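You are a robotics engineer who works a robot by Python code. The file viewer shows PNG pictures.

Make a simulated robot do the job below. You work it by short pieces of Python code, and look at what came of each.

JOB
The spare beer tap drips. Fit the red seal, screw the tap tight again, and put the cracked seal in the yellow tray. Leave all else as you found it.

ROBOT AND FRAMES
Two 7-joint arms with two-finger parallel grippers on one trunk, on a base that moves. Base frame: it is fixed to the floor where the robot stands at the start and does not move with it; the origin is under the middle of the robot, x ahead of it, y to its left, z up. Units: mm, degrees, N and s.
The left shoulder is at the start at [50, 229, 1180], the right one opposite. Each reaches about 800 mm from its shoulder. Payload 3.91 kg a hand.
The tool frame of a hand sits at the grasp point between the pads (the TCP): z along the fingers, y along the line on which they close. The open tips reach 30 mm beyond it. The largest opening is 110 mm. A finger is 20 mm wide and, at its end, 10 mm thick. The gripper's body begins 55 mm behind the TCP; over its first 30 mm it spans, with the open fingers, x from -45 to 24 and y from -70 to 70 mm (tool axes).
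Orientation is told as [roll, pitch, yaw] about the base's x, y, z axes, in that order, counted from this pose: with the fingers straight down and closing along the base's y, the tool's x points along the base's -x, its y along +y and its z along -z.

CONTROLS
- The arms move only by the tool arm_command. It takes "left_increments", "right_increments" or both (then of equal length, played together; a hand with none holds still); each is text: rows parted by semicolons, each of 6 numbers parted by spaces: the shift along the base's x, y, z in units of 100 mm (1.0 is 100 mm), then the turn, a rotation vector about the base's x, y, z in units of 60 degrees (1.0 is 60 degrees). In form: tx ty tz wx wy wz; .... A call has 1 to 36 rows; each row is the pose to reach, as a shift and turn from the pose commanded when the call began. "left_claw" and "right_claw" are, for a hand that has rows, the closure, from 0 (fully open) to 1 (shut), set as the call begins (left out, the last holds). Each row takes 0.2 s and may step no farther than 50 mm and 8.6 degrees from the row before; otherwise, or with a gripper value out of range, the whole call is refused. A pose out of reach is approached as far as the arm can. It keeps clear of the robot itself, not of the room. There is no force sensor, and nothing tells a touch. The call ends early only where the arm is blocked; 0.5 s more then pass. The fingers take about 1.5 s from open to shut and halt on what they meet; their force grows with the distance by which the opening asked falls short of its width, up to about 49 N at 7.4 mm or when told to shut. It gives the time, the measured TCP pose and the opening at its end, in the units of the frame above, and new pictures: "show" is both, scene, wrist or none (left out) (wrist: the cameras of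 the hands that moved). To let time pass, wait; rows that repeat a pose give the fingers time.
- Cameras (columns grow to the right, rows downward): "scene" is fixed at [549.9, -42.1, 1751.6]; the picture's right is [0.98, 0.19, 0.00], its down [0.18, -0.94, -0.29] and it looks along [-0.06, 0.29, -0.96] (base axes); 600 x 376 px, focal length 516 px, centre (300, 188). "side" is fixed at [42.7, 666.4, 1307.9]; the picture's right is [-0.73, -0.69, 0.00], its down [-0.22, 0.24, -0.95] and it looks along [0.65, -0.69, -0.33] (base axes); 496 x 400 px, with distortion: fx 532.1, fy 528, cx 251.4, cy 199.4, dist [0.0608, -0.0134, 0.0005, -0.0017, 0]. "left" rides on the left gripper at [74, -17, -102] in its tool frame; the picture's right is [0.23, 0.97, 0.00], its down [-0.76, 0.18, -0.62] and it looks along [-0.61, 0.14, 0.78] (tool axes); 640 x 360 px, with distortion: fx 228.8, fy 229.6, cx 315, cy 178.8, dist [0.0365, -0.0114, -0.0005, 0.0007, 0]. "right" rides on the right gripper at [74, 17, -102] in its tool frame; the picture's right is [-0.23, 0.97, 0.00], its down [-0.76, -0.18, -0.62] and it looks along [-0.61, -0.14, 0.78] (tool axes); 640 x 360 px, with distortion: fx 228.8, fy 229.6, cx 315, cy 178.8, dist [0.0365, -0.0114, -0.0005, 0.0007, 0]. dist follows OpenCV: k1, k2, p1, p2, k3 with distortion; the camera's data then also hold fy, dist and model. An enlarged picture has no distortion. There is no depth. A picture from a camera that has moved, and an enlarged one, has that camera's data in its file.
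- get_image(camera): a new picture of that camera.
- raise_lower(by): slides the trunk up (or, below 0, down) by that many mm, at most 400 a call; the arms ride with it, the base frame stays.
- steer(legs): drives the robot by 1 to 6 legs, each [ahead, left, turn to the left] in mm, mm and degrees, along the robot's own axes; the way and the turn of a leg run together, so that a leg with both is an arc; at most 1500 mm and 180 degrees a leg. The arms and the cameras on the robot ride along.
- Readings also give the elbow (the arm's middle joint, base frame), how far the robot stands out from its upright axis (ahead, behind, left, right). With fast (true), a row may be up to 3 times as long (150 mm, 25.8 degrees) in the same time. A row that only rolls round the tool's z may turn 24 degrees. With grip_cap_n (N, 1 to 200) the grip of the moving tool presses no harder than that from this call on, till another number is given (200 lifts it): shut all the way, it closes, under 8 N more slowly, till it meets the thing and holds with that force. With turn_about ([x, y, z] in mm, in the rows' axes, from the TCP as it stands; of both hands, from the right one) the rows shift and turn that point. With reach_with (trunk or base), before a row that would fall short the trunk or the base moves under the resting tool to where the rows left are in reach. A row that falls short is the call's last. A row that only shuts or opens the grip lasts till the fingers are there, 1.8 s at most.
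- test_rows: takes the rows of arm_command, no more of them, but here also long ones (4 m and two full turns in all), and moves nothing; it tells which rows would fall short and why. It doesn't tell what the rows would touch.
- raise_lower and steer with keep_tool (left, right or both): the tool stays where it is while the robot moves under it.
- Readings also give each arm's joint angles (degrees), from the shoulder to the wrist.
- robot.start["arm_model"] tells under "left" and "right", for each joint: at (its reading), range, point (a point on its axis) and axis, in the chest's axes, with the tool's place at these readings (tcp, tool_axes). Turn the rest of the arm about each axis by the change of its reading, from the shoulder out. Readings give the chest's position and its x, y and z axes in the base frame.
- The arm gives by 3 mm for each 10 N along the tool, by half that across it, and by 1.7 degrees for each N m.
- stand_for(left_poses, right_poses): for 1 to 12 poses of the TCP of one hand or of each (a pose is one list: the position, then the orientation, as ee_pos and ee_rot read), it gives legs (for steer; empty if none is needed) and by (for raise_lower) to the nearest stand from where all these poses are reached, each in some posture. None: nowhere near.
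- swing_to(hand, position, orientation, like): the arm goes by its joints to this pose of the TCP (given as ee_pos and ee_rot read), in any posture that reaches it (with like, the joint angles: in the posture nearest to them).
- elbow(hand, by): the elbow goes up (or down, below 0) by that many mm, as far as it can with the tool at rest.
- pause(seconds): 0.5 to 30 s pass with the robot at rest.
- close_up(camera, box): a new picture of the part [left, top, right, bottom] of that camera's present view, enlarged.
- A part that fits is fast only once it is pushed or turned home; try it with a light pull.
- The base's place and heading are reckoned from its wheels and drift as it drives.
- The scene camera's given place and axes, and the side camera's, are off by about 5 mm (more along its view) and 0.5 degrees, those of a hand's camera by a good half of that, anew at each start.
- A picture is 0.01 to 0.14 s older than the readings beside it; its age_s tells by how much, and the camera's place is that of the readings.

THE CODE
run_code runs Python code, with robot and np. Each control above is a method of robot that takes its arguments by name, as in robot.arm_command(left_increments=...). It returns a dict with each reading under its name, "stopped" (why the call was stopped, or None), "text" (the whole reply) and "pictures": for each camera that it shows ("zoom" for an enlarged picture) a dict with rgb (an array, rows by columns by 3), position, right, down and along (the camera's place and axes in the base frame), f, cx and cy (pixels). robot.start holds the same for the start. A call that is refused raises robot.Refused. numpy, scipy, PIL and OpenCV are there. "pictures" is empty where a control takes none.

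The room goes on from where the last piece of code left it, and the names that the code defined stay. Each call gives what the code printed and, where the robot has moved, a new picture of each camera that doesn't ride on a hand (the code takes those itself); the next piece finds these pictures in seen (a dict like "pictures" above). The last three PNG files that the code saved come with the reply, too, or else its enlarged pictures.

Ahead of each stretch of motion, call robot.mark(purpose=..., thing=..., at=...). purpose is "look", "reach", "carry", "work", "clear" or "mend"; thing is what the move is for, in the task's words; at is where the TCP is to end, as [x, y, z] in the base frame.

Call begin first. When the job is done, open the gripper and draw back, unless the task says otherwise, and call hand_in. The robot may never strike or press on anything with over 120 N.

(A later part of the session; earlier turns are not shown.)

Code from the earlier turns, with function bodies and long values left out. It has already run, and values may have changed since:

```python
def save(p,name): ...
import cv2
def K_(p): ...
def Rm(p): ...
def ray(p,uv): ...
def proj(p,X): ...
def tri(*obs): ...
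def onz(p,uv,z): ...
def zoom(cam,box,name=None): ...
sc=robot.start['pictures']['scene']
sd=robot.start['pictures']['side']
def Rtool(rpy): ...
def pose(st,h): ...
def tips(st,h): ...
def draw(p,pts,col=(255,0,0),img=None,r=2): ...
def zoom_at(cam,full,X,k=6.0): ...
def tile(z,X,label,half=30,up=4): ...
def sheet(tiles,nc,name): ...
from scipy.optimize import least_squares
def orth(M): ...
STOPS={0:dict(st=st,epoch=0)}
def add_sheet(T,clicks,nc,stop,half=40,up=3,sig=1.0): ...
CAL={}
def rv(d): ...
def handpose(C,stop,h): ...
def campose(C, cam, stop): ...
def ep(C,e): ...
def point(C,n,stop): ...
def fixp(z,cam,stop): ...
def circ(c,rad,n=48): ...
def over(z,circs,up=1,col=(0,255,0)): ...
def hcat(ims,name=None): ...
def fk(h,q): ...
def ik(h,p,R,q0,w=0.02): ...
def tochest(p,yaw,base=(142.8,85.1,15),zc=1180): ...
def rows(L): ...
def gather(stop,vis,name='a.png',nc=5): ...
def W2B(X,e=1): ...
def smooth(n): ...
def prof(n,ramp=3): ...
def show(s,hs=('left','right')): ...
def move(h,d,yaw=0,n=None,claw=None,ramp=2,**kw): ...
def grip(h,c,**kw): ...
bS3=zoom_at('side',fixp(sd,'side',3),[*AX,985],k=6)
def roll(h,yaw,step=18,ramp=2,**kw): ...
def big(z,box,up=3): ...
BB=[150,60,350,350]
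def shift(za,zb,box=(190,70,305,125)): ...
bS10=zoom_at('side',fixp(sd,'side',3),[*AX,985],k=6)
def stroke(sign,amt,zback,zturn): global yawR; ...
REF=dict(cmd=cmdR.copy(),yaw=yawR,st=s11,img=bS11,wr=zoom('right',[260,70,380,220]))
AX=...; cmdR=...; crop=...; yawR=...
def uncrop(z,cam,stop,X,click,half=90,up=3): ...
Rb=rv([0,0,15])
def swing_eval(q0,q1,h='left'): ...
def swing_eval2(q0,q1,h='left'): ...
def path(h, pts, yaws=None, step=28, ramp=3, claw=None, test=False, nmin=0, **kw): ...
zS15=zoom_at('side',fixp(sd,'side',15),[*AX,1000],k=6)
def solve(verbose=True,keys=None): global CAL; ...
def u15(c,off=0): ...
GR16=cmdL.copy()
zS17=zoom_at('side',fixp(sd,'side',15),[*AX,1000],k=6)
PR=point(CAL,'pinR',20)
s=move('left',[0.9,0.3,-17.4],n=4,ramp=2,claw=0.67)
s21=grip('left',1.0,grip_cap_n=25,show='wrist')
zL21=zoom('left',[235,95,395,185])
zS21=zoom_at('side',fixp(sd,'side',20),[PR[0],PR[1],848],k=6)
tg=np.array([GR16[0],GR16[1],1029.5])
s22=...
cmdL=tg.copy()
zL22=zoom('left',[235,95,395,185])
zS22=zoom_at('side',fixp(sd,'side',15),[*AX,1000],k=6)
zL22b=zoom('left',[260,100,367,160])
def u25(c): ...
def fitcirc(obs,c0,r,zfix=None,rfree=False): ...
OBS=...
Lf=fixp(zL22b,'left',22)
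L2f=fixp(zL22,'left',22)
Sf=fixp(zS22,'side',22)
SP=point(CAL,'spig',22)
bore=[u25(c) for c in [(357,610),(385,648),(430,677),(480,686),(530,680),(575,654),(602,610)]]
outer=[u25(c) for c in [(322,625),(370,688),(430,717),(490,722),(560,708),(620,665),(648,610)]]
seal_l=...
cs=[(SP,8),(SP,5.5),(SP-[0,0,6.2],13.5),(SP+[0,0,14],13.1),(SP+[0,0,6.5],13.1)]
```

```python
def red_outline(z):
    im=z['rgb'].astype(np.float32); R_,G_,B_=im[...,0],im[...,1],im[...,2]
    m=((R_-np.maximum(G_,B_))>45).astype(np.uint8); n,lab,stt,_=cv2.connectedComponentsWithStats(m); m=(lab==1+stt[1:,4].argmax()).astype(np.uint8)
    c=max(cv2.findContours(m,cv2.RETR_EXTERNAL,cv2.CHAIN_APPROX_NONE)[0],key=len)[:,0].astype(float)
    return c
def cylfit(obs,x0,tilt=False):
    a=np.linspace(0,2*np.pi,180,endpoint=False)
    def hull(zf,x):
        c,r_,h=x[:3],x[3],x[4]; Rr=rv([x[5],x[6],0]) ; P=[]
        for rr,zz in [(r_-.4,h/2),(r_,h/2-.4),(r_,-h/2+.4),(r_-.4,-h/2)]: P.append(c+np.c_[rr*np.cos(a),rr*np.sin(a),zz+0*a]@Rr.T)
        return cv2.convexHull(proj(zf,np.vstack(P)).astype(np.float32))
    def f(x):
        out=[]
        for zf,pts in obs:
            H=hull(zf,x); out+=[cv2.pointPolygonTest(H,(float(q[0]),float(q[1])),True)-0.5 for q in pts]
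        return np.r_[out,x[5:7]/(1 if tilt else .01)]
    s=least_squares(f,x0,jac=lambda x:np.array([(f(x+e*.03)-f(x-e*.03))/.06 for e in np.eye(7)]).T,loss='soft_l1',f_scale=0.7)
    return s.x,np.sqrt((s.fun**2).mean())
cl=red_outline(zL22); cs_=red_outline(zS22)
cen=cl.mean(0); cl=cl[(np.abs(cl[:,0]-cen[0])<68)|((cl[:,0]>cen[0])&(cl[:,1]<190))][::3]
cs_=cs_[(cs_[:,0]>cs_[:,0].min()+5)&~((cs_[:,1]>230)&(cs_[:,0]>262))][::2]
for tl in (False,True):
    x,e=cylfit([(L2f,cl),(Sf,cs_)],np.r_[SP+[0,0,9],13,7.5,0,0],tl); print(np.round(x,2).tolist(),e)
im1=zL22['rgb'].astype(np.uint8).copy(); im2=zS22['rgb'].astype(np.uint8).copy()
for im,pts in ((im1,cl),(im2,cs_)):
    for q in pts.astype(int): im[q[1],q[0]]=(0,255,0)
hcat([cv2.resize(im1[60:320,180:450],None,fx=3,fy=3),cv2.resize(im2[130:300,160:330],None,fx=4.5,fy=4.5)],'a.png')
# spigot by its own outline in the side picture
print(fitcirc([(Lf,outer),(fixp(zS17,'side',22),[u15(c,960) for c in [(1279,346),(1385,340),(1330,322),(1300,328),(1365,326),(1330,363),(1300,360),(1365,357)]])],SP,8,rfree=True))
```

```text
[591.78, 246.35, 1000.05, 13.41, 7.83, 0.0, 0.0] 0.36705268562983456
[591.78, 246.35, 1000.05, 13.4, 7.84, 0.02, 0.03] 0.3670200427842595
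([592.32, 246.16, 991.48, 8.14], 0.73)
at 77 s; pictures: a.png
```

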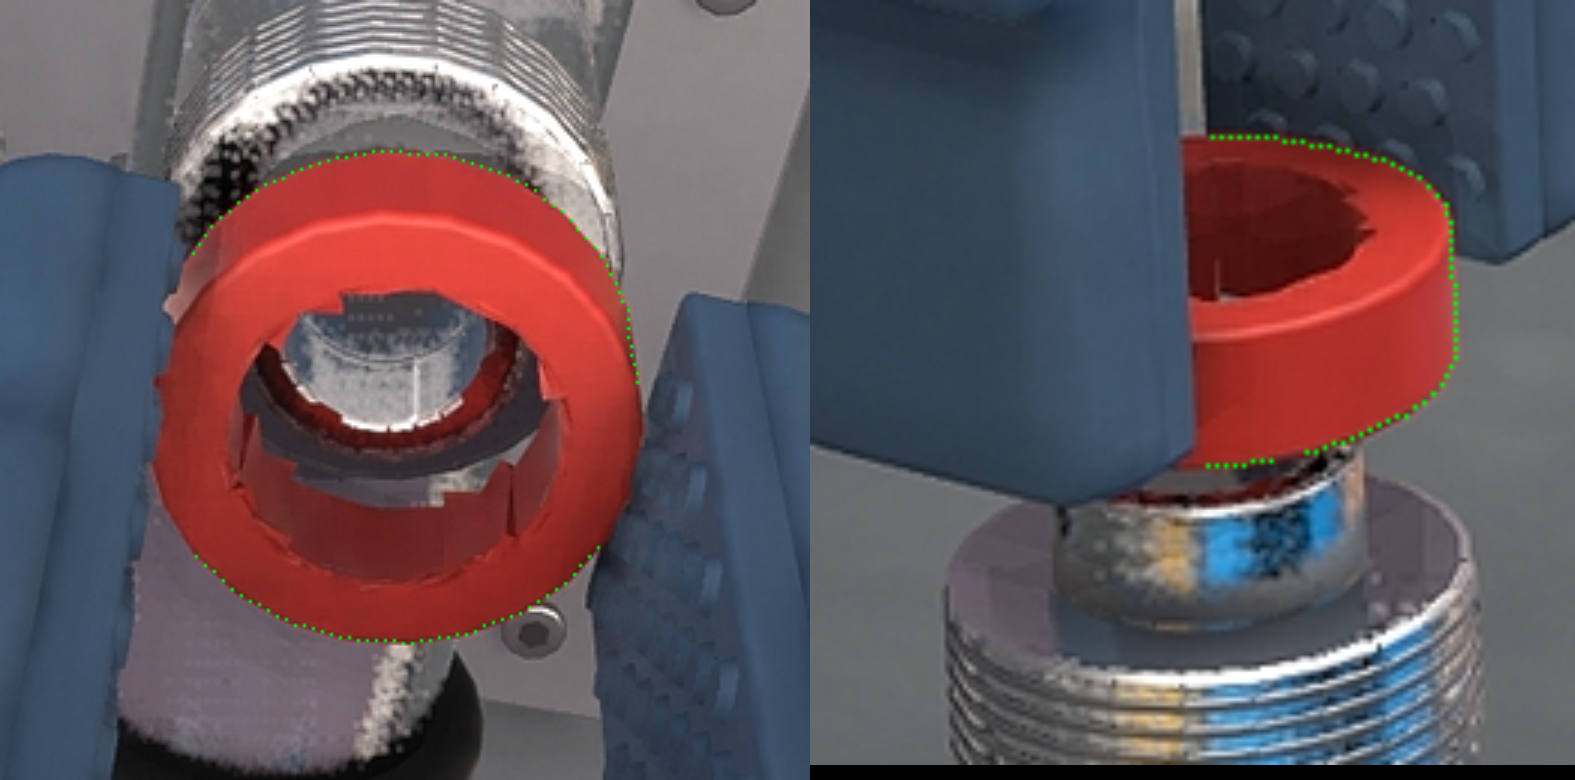

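```python
robot.mark(purpose='work',thing='press the red seal home',at=[cmdL[0]+.5,cmdL[1]-.2,cmdL[2]-12.7])
L=[[0.005,-0.002,-zz/100,0,0,0] for zz in (1.5,3.5,5.5,7.5,9.5,11.2,12.7)]
s23=robot.arm_command(left_increments=rows(L)); cmdL+=[0.5,-0.2,-12.7]; show(s23,['left']); STOPS[23]=dict(st=s23,epoch=1)
zL23=zoom('left',[235,95,395,185]); zS23=zoom_at('side',fixp(sd,'side',15),[*AX,1000],k=6)
hcat([big(zL23,[0,0,640,360],1.5),big(zS23,[0,0,496,394],1.5)],'a.png')
```

```text
t 78.4 stopped None chest [143.3, 85.6, 1179.2]
left [591.2, 246.4, 1017.4] [0.1, 0.1, 14.9] gap 26.0 q [107.0, 17.2, -107.8, 88.3, 107.0, -78.5, 66.8]
at 78 s; pictures: scene, side, a.png
```

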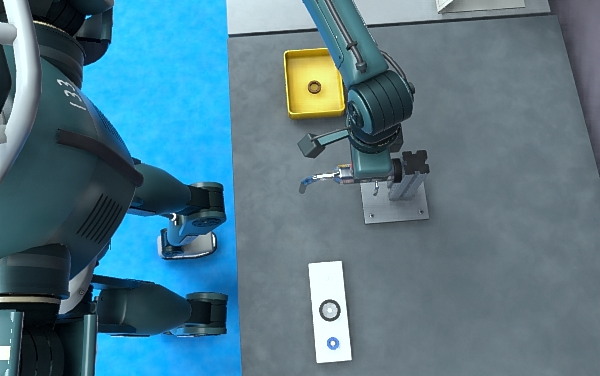

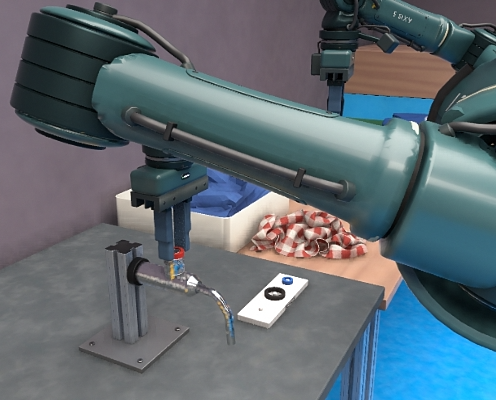

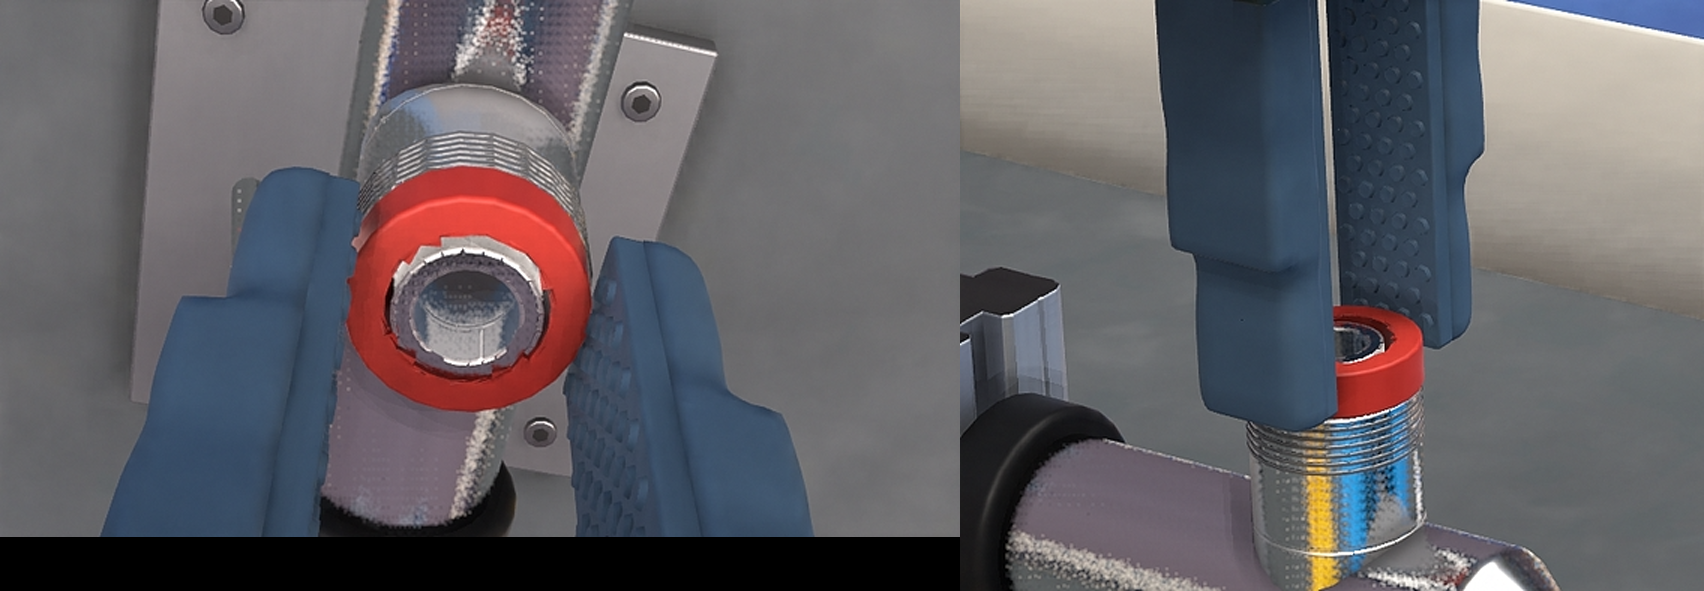

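```python
OBS+=[('left',23,zL23,u15((641,103)),'b3',1),('left',23,zL23,u15((540,432)),'b4',1),('left',23,zL23,u15((223,14)),'b1',1),('left',23,zL23,u15((467,311)),'spig',1.5),
      ('side',23,zS23,u15((1439,348),960),('F','left',1,-1),1.5),('side',23,zS23,u15((1336,415),960),('F','left',1,1),2.5)]
solve(False); SP=point(CAL,'spig',23); print('spig',SP,'hand',handpose(CAL,23,'left')[0],'cmd',cmdL)
cl=red_outline(zL23); cs_=red_outline(zS23)
cen=cl.mean(0); cl=cl[(np.abs(cl[:,0]-cen[0])<68)|((cl[:,0]>cen[0])&(cl[:,1]<190))][::3]; cs_=cs_[(cs_[:,0]>cs_[:,0].min()+5)][::2]
x,e=cylfit([(fixp(zL23,'left',23),cl),(fixp(zS23,'side',23),cs_)],np.r_[SP-[0,0,3],13,7.5,0,0],True); print(np.round(x,2).tolist(),e)
hcat([big(zS15,[170,180,330,320],5),big(zS23,[170,180,330,320],5)],'a.png')
```

```text
rms 0.412008333114888 worst [('side', 20, ('F', 'left', 1, 1), [-0.2, -1.9]), ('side', 20, ('F', 'left', 1, -1), [-0.6, 1.2]), ('side', 13, 'spig', [1.2, 0.3]), ('left', 20, ('F', 'left', -1, 1), [-0.2, -1.1])]
spig [592.1 246.  991.5] hand [ 591.5  245.8 1017.6] cmd [ 592.1  245.9 1016.8]
[592.27, 246.0, 987.18, 14.0, 5.44, 2.91, -1.5] 7.577120238543237
at 78 s; pictures: a.png
```

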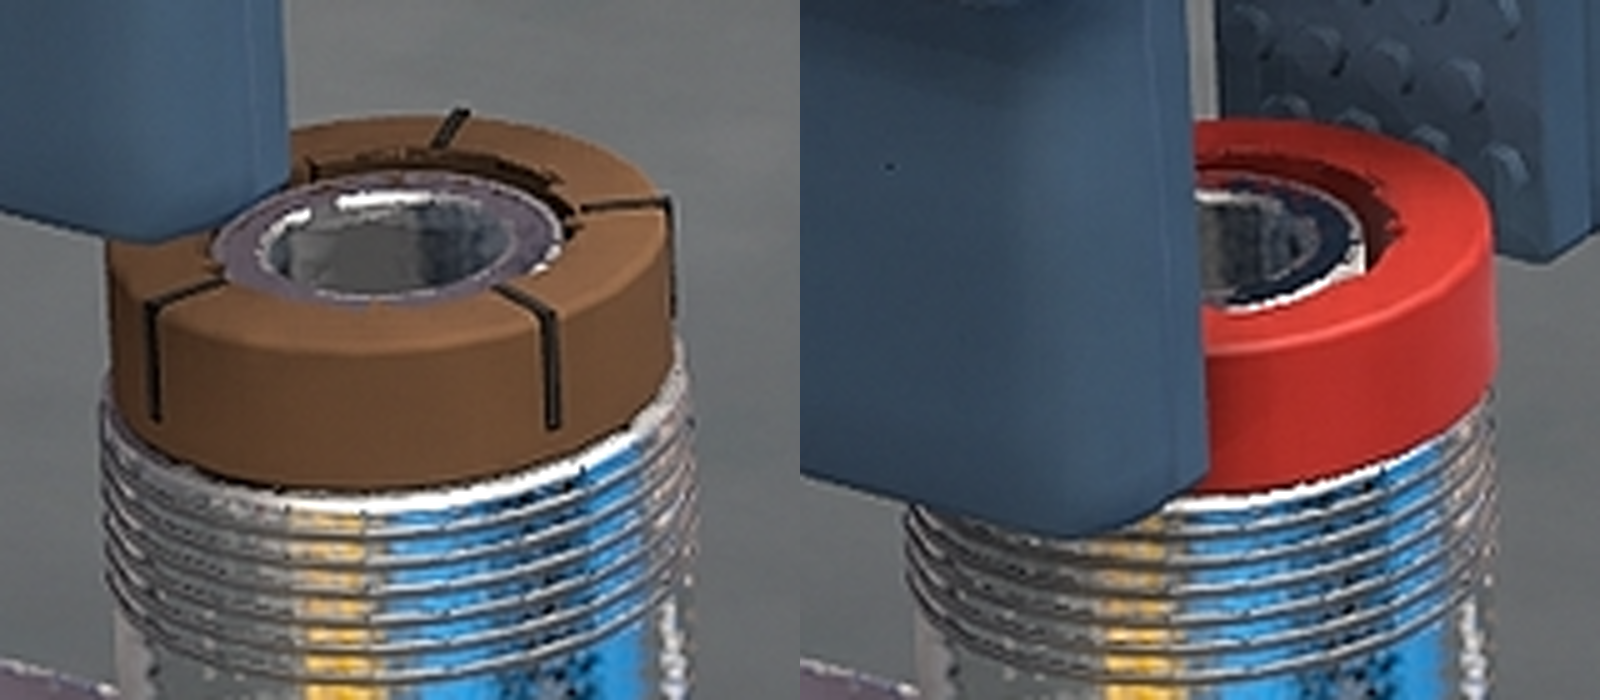

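```python
s=robot.arm_command(left_increments=rows([[0.005,0.001,0.003,0,0,0],[0.009,0.002,0.003,0,0,0]])); cmdL+=[0.9,0.2,0.3]; show(s,['left'])
zL24=zoom('left',[235,95,395,185]); zS24=zoom_at('side',fixp(sd,'side',15),[*AX,1000],k=6)
hcat([big(zL24,[200,60,430,300],3),big(zS24,[170,180,330,320],5)],'a.png')
```

```text
t 79.0 stopped None chest [143.0, 85.6, 1179.1]
left [591.6, 246.4, 1017.4] [0.1, 0.1, 14.9] gap 26.0 q [106.9, 17.2, -107.7, 88.0, 107.0, -78.6, 66.6]
at 79 s; pictures: scene, side, a.png
```

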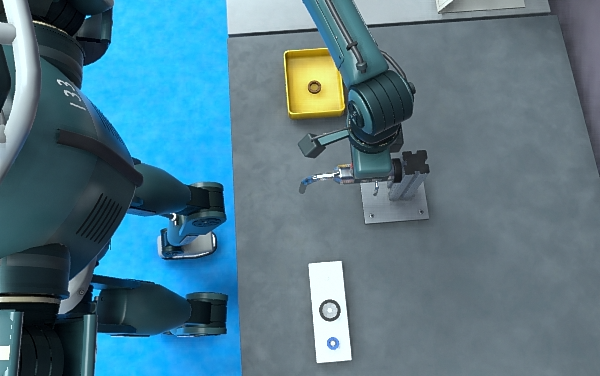

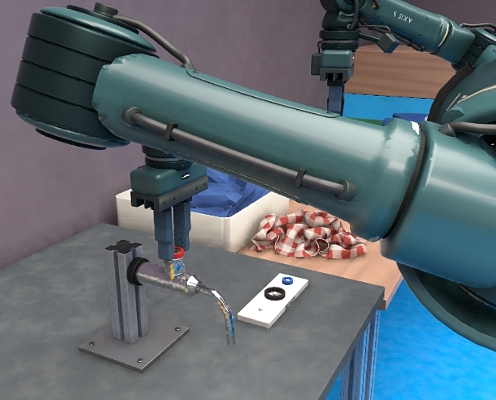

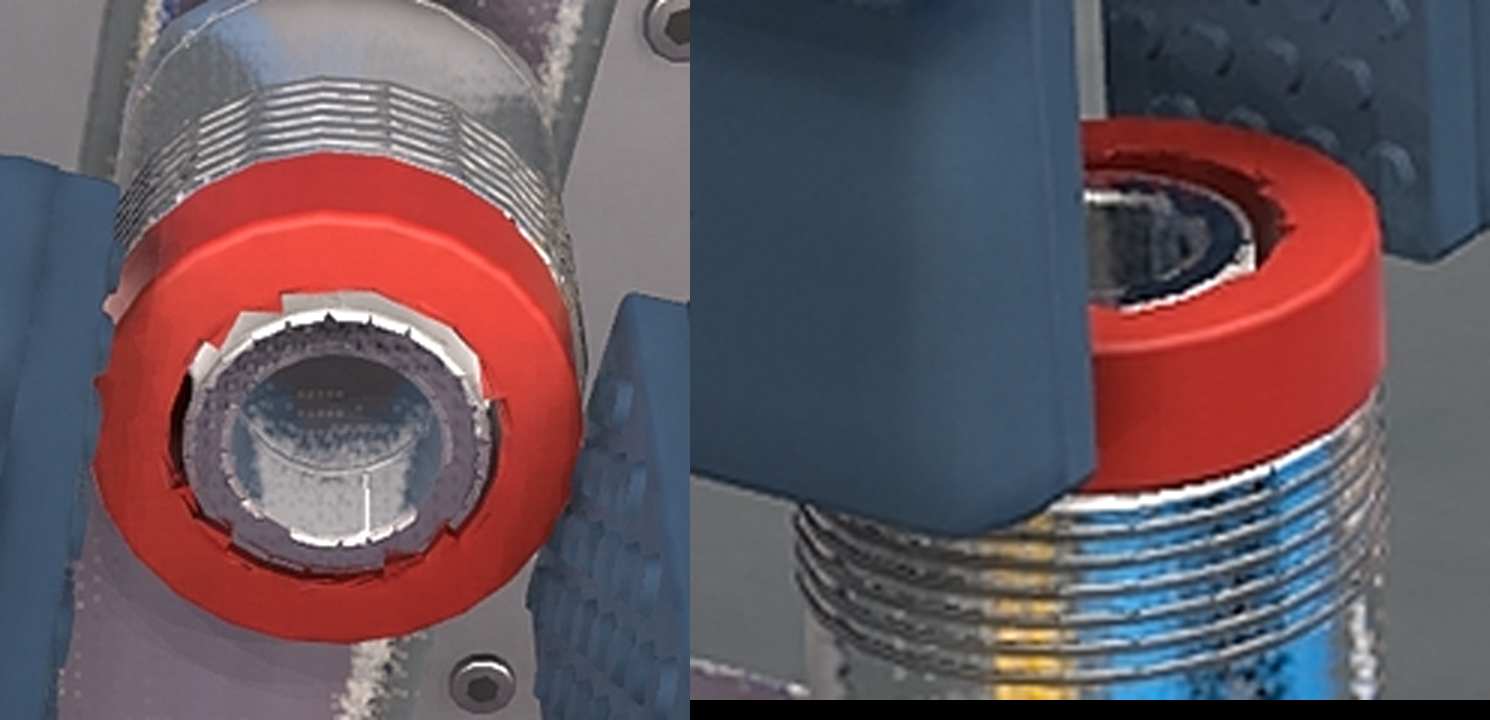

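```python
def segdist(a,b,c,d):
    S=np.linspace(0,1,40); A=a+np.outer(S,b-a); C=c+np.outer(S,d-c); return np.linalg.norm(A[:,None]-C[None],axis=2).min()
qn=np.array(s['left_joint angles'])
for tg in ([480,460,1130],[475,455,1180],[500,470,1160]):
    p,R=tochest(tg,15,base=(144,85,15)); qt,e=ik('left',p,R,np.array([120,45,-110,100,110,-90,52.])); pts=fk('left',qt)[2]@Rb.T+[144,85,1180]
    print(tg,qt,[round(segdist(pts[i],pts[j],np.array(sd['position']),np.array([592,246,zz]))) for i,j in ((1,3),(3,5)) for zz in (990,1100)])
robot.mark(purpose='clear',thing='red seal',at=[480,460,1160])
s=grip('left',0.62,grip_cap_n=200); show(s,['left'])
tg=np.array([480,460,1160.])
s25=path('left',[np.array([0,0,55.]),tg-cmdL],step=32,show='wrist'); cmdL=tg.copy(); show(s25); STOPS[25]=dict(st=s25,epoch=1)
fullL=s25['pictures']['left']
nC=zoom_at('scene',fixp(sc,'scene',25),[*AX,985]); nS=zoom_at('side',fixp(sd,'side',25),[*AX,985]); nL=zoom_at('left',fixp(fullL,'left',25),[*AX,990],k=6)
hcat([crop(nC,'scene',25,[*AX,986],[]),crop(nS,'side',25,[*AX,986],[]),crop(nL,'left',25,[*AX,986],[])],'a.png')
```

```text
[480, 460, 1130] [ 125.5   57.1 -108.9  105.8  111.   -96.    46.7] [41, 13, 74, 60]
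[475, 455, 1180] [ 129.8   55.  -106.1  102.2  115.4 -101.9   46.7] [56, 28, 84, 66]
[500, 470, 1160] [ 126.5   53.4 -107.8   97.7  112.6  -99.2   42.8] [54, 26, 88, 69]
t 79.8 stopped None chest [143.4, 85.6, 1179.1]
left [592.8, 245.7, 1016.7] [0.1, 0.1, 14.9] gap 42.1 q [106.8, 17.1, -107.8, 87.8, 106.9, -78.6, 66.5]
t 82.9 stopped None chest [143.5, 85.6, 1179.0]
left [479.8, 460.2, 1161.0] [0.1, 0.1, 14.9] gap 42.1 q [126.3, 55.9, -105.0, 102.9, 112.9, -100.7, 46.4]
right [588.7, -124.7, 1148.5] [0.0, 0.0, 28.7] gap 28.1 q [112.9, 68.5, -86.3, 112.1, -72.0, 109.7, -146.7]
at 83 s; pictures: scene, side, a.png
```

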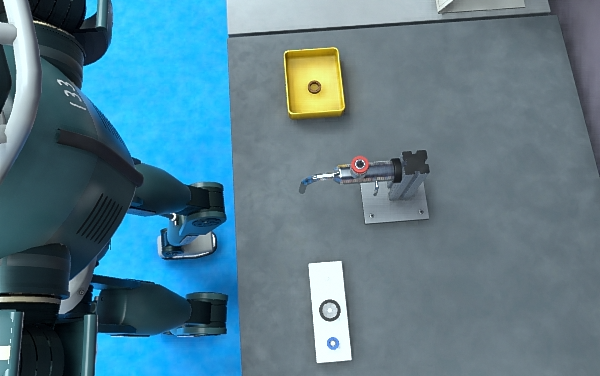

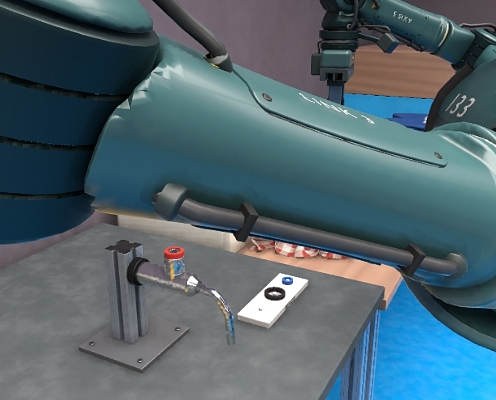

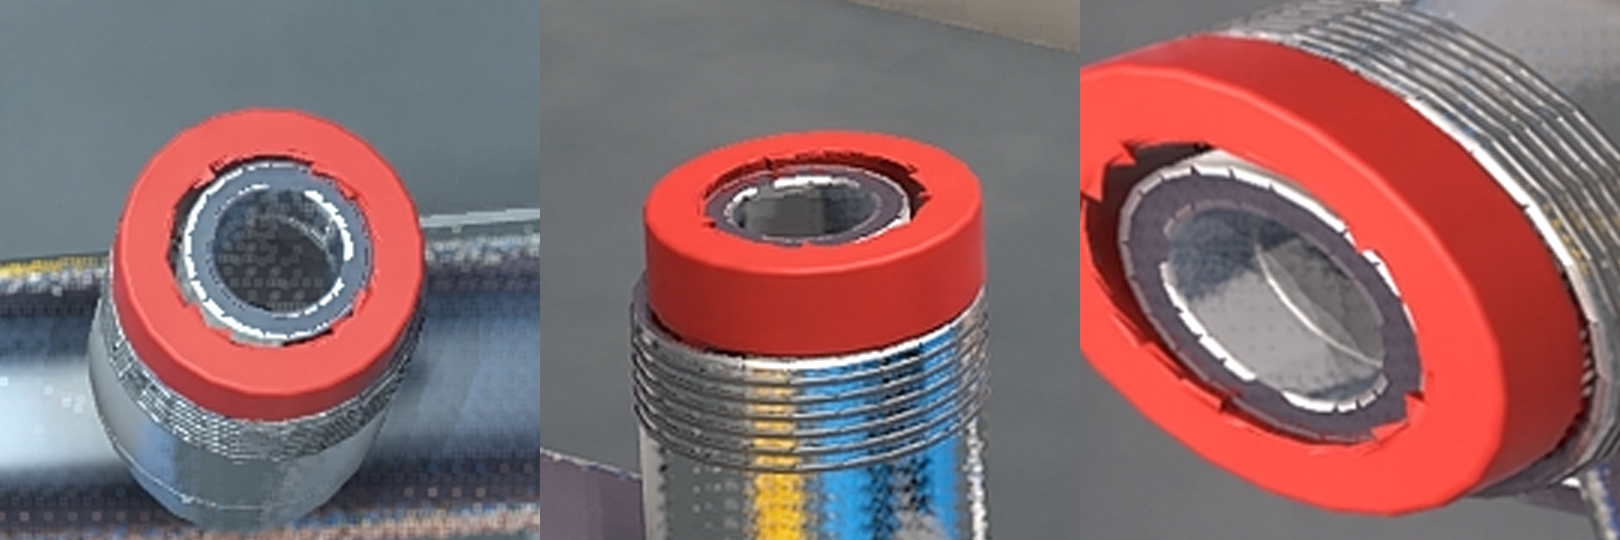

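```python
tg=np.array([REF['cmd'][0],REF['cmd'][1],1106.])
robot.mark(purpose='carry',thing='tap bonnet back onto the neck',at=[tg[0],tg[1],1084])
s26=path('right',[np.array([tg[0],tg[1],1140])-cmdR,tg-cmdR],yaws=REF['yaw']-yawR,step=28,ramp=4,show='wrist'); 
cmdR=tg.copy(); yawR=REF['yaw']; show(s26); STOPS[26]=dict(st=s26,epoch=1)
bS26=zoom_at('side',fixp(sd,'side',3),[591.6,247.0,985],k=6); print(bS26['cx'],bS26['cy'],bS3['cx'],bS3['cy'])
fullL=robot.get_image(camera='left')['pictures']['left']; bL26=zoom_at('left',fixp(fullL,'left',25),[*AX,1000],k=6)
wr26=zoom('right',[260,70,380,220])
hcat([big(bS26,[120,0,380,350],2.2),big(bL26,[60,0,580,360],2)],'a.png')
hcat([big(REF['wr'],[200,0,440,360],2.5),big(wr26,[200,0,440,360],2.5)],'b.png')
```

```text
t 87.1 stopped None chest [144.0, 84.9, 1180.2]
left [479.8, 460.6, 1161.1] [0.1, 0.1, 14.9] gap 42.1 q [126.2, 56.0, -105.1, 102.9, 112.8, -100.7, 46.4]
right [592.2, 245.4, 1108.2] [0.1, 0.0, 67.0] gap 28.1 q [104.7, 4.4, -89.0, 72.7, -76.5, 96.2, -162.8]
701.8 -132.6 701.8 -132.6
at 87 s; pictures: scene, side, a.png, b.png
```

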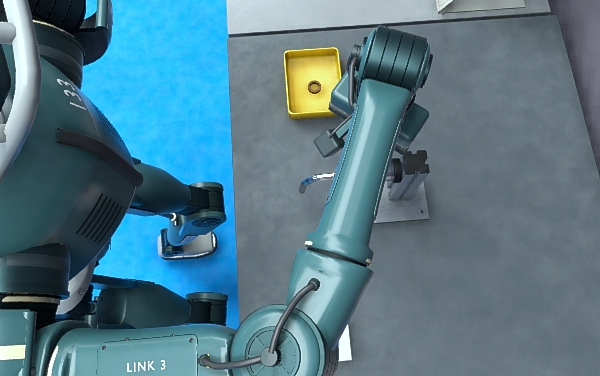

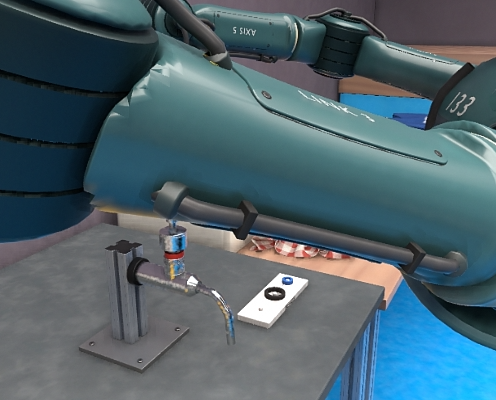

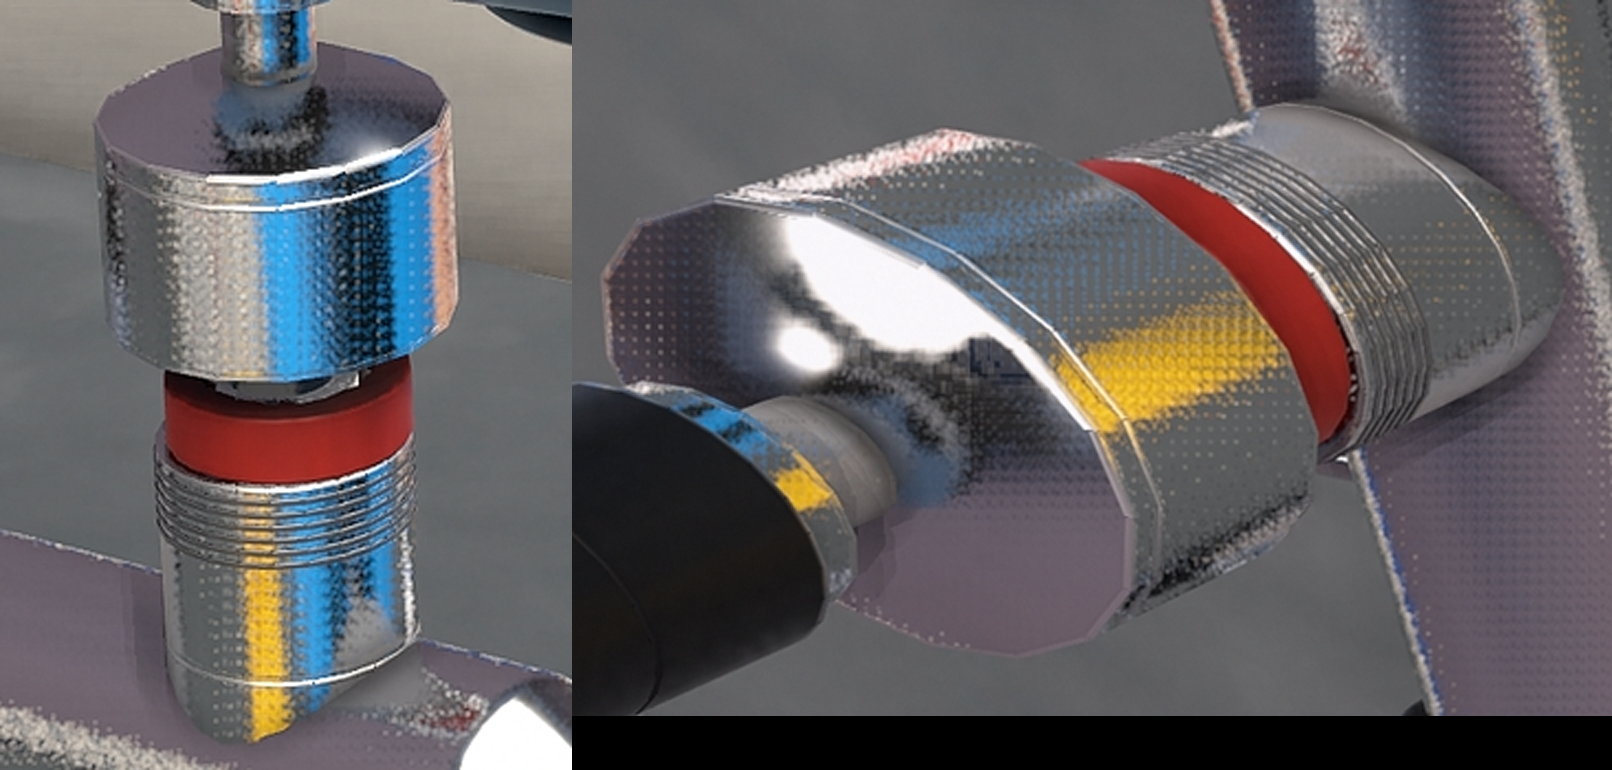

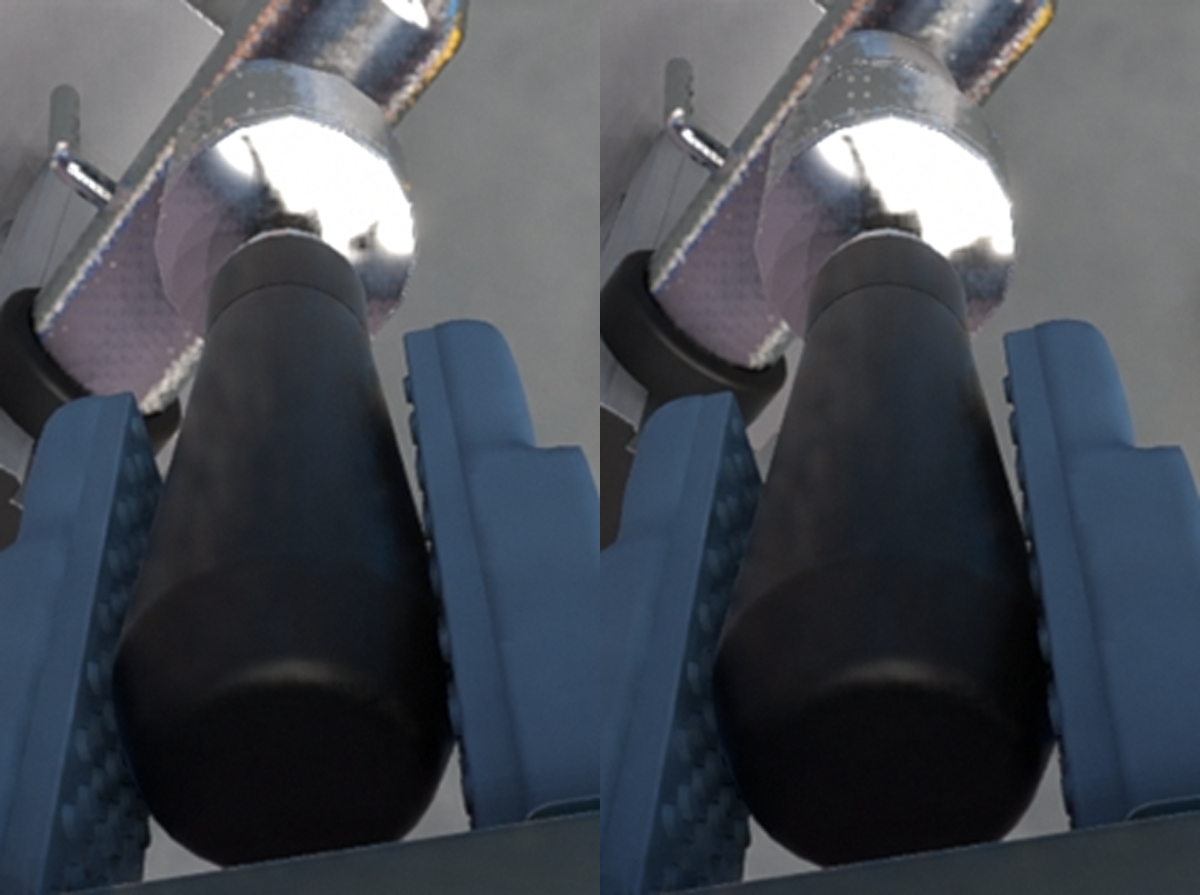

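```python
print(shift(bS3,bS26,box=(175,150,330,215)))
s27=move('right',[0,0,-22.5],n=9,ramp=3); cmdR[2]-=22.5; show(s27,['right'])
def look():
    return zoom_at('side',fixp(sd,'side',3),[591.6,247.0,985],k=6)
bS27=look(); print(bS27['cx'],bS27['cy'],shift(bS3,bS27))
hcat([big(bS10,BB),big(bS27,BB)],'a.png')
```

```text
([-0.34, -106.89], 0.73)
t 89.2 stopped None chest [144.0, 84.8, 1180.2]
right [592.2, 245.7, 1085.4] [0.0, -0.1, 66.9] gap 28.1 q [102.7, 4.8, -90.1, 74.2, -78.1, 94.1, -162.1]
701.8 -132.6 ([-0.68, -17.46], 0.95)
at 89 s; pictures: scene, side, a.png
```

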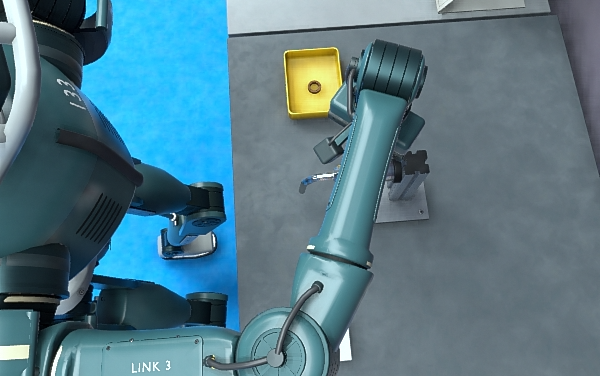

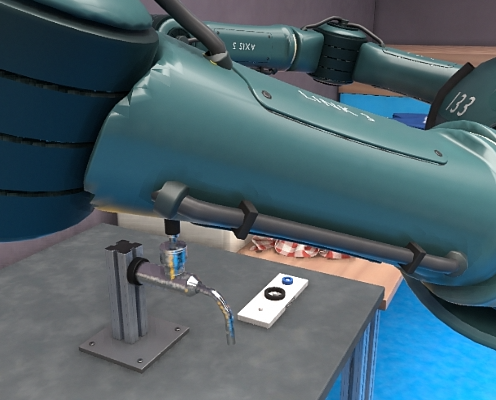

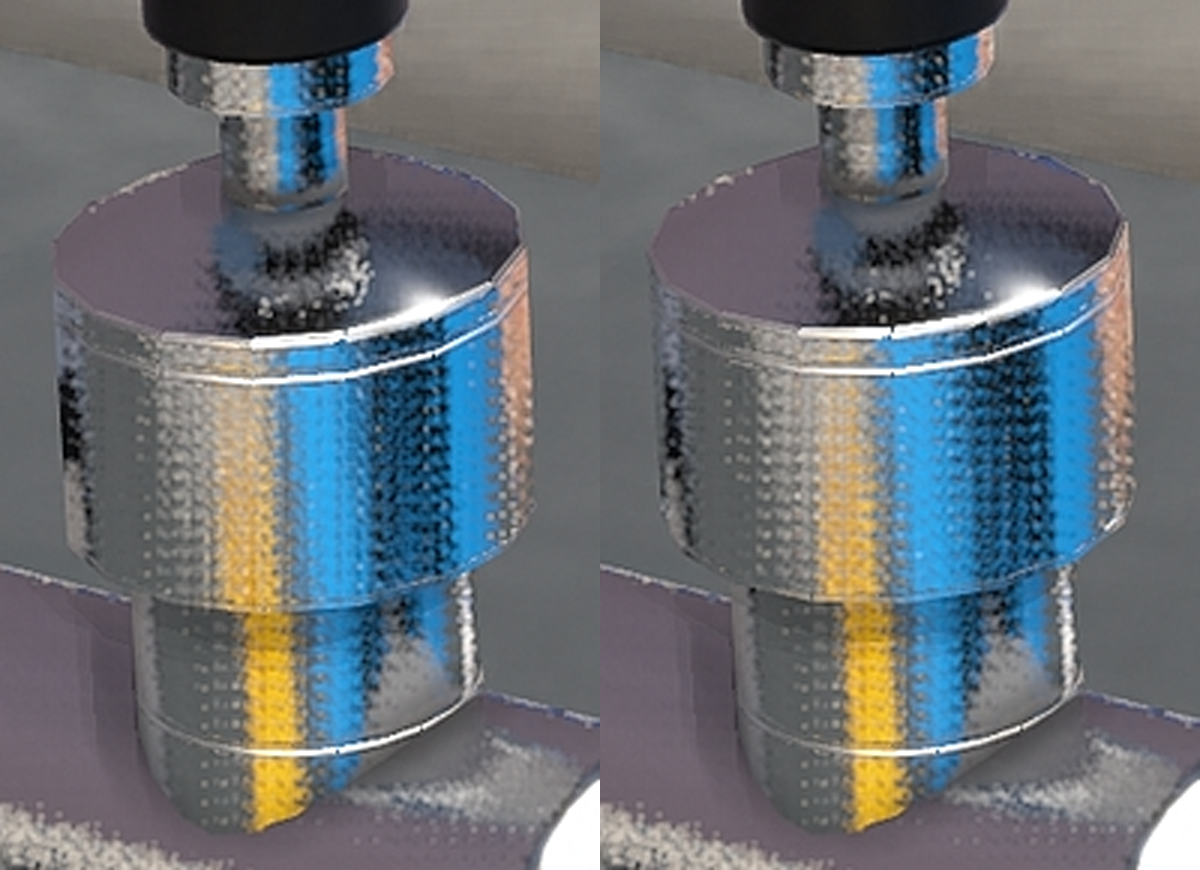

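```python
robot.mark(purpose='work',thing='screw the tap bonnet tight',at=[592,246,1080])
ys=324*prof(19,2); L=[[0,0,-0.012,0,0,-y/60] for y in ys]
s28=robot.arm_command(right_increments=rows(L)); yawR-=324; cmdR[2]-=1.2; show(s28,['right'])
bS28=look(); print(shift(bS3,bS28))
hcat([big(bS3,BB),big(bS28,BB)],'a.png'); print(cmdR,yawR)
```

```text
t 93.4 stopped None chest [143.8, 85.0, 1179.1]
right [592.5, 245.5, 1084.2] [0.0, 0.0, 102.5] gap 28.1 q [125.0, -2.0, -123.3, 74.2, -44.8, 72.9, 150.7]
([-0.44, -12.21], 0.96)
[ 592.1  246.2 1082.3] -257.0
at 93 s; pictures: scene, side, a.png
```

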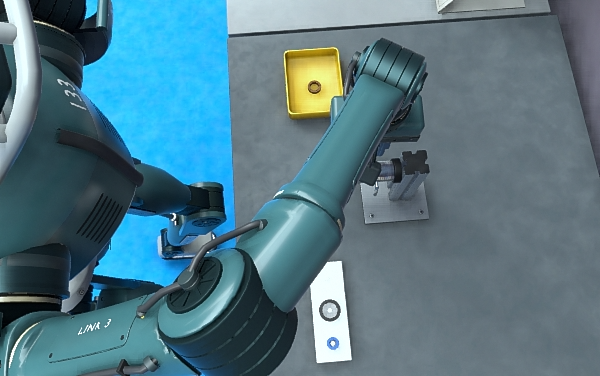

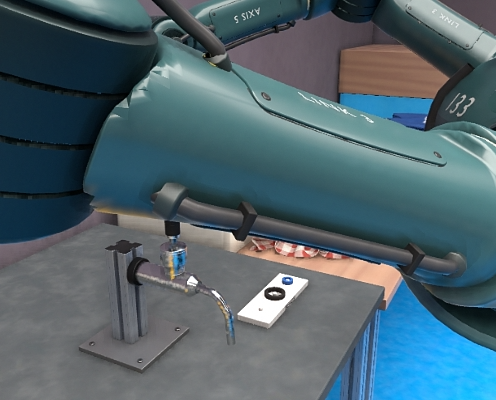

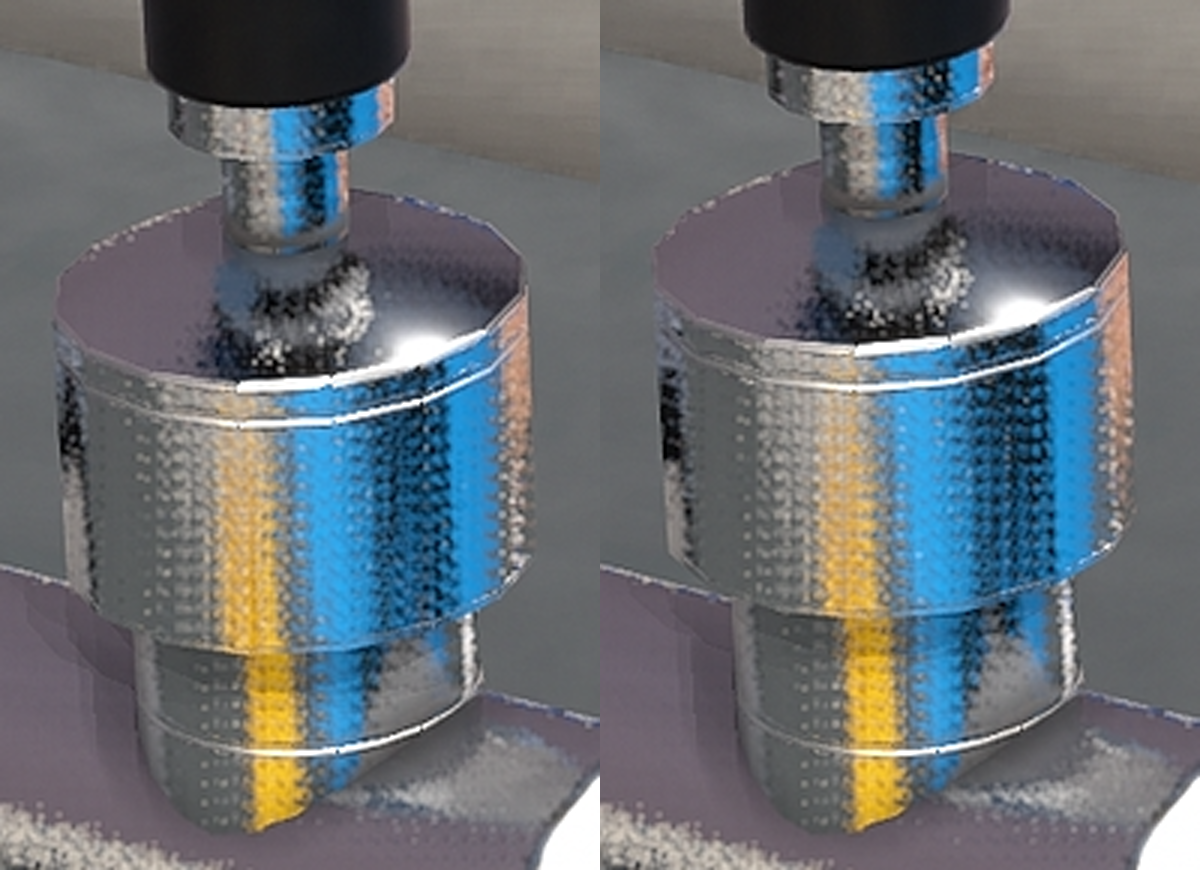

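```python
s29=stroke(-1,275,0.7,-1.5); bS29=look(); print(shift(bS3,bS29))
s30=stroke(-1,275,0.3,-1.5); bS30=look(); print(shift(bS3,bS30))
hcat([big(bS3,BB),big(bS30,BB)],'a.png'); print(cmdR,yawR)
```

```text
t 97.2 stopped None chest [143.5, 84.9, 1179.0]
right [592.5, 244.8, 1085.1] [0.2, 0.0, 18.1] gap 44.2 q [104.0, 4.9, -92.1, 74.3, -76.3, 92.7, -113.6]
t 98.0 stopped None chest [143.4, 85.1, 1179.0]
right [591.0, 245.7, 1083.8] [0.3, 0.1, 18.1] gap 28.3 q [104.0, 4.9, -92.1, 74.3, -76.2, 92.7, -113.6]
t 101.6 stopped None chest [143.3, 84.8, 1179.3]
right [591.9, 245.2, 1083.0] [0.1, -0.1, 102.5] gap 28.2 q [124.0, -1.6, -122.2, 74.0, -46.1, 73.6, 151.2]
([-0.38, -7.88], 0.96)
t 105.4 stopped None chest [143.7, 86.0, 1179.9]
right [590.4, 244.8, 1082.9] [0.3, -0.1, 18.2] gap 44.3 q [104.5, 5.0, -92.9, 74.7, -75.6, 92.0, -113.6]
t 106.1 stopped None chest [143.6, 86.2, 1179.9]
right [592.3, 244.7, 1082.0] [0.0, -0.2, 18.1] gap 28.7 q [104.6, 4.8, -93.0, 74.4, -75.7, 92.2, -113.5]
t 109.9 stopped None chest [143.7, 86.0, 1180.2]
right [593.0, 245.1, 1083.2] [-0.2, -0.3, 102.8] gap 28.7 q [123.8, -1.1, -121.5, 74.5, -47.1, 73.5, 151.6]
([-0.07, -3.24], 0.97)
[ 592.1  246.2 1080.3] -257.0
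at 110 s; pictures: scene, side, a.png
```

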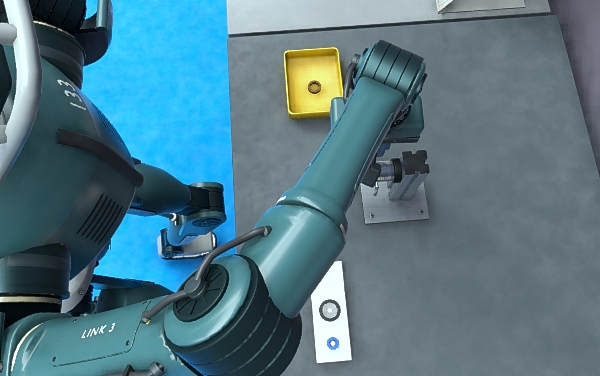

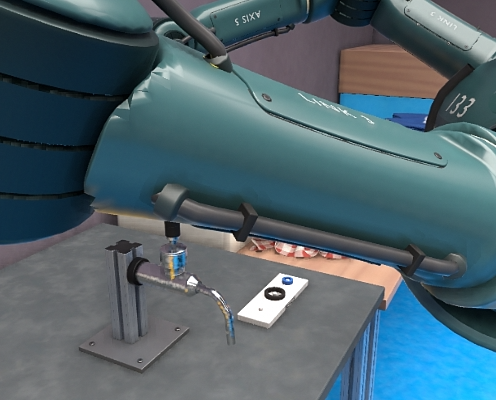

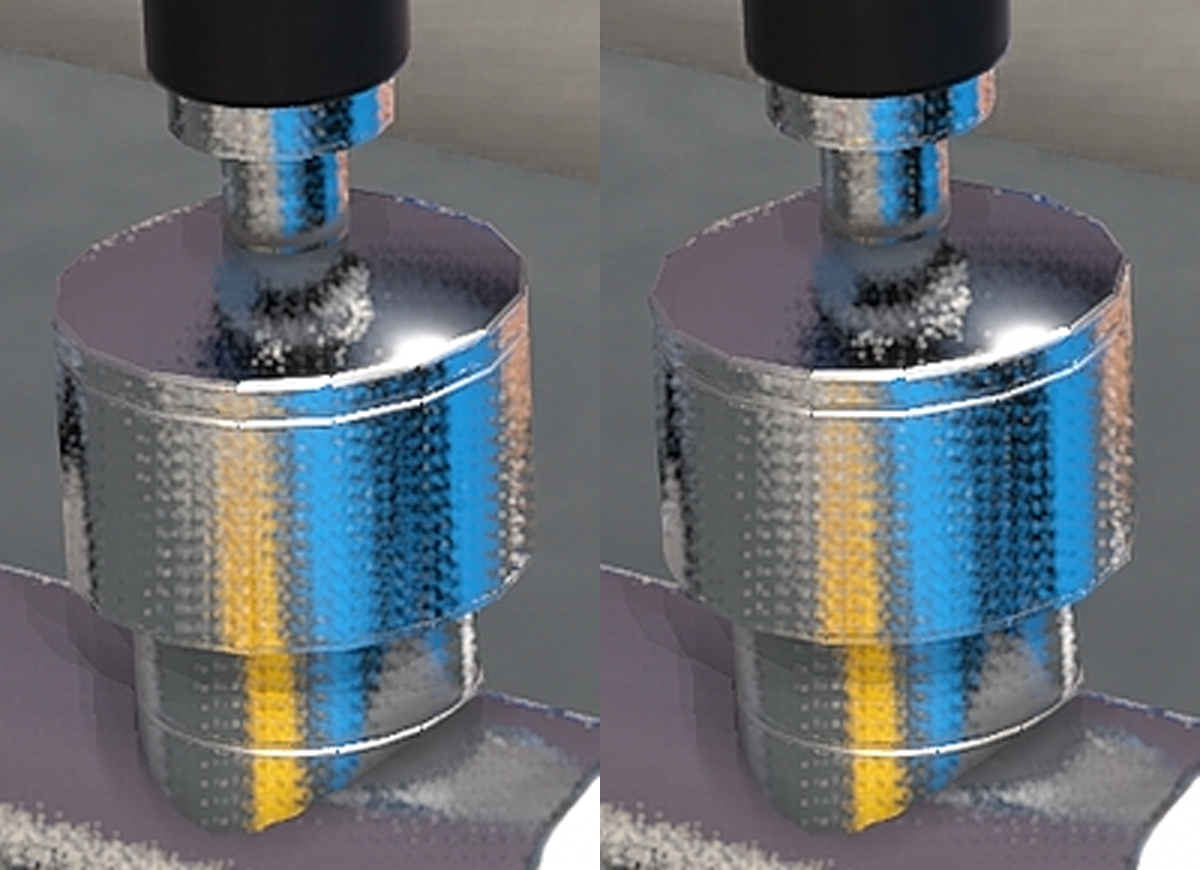

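```python
s=grip('right',0.6)
ys=275*prof(14,2); s=robot.arm_command(right_increments=rows([[0,0,0.003,0,0,y/60] for y in ys])); yawR+=275; cmdR[2]+=0.3
s=grip('right',1.0); show(s,['right'])
ys=np.cumsum([7,14]+[20]*7+[15,11,8,6,5,4]); print(ys[-1])
s31=robot.arm_command(right_increments=rows([[0,0,-0.008,0,0,-y/60] for y in ys])); yawR-=ys[-1]; cmdR[2]-=0.8; show(s31,['right']); print('cmd yaw',(yawR+180)%360-180)
bS31=look(); print(shift(bS3,bS31))
hcat([big(bS3,BB),big(bS31,BB)],'a.png')
```

```text
t 114.6 stopped None chest [144.2, 85.9, 1177.9]
right [591.5, 246.5, 1081.1] [0.1, 0.0, 18.1] gap 29.1 q [103.8, 4.8, -92.0, 74.3, -76.5, 92.7, -113.5]
210
t 118.0 stopped None chest [143.2, 85.6, 1180.1]
right [592.8, 246.4, 1079.9] [0.1, 0.0, 168.1] gap 29.1 q [116.7, 1.9, -111.3, 73.9, -58.3, 80.0, 90.9]
cmd yaw 168.0
([0.05, 0.06], 0.98)
at 118 s; pictures: scene, side, a.png
```

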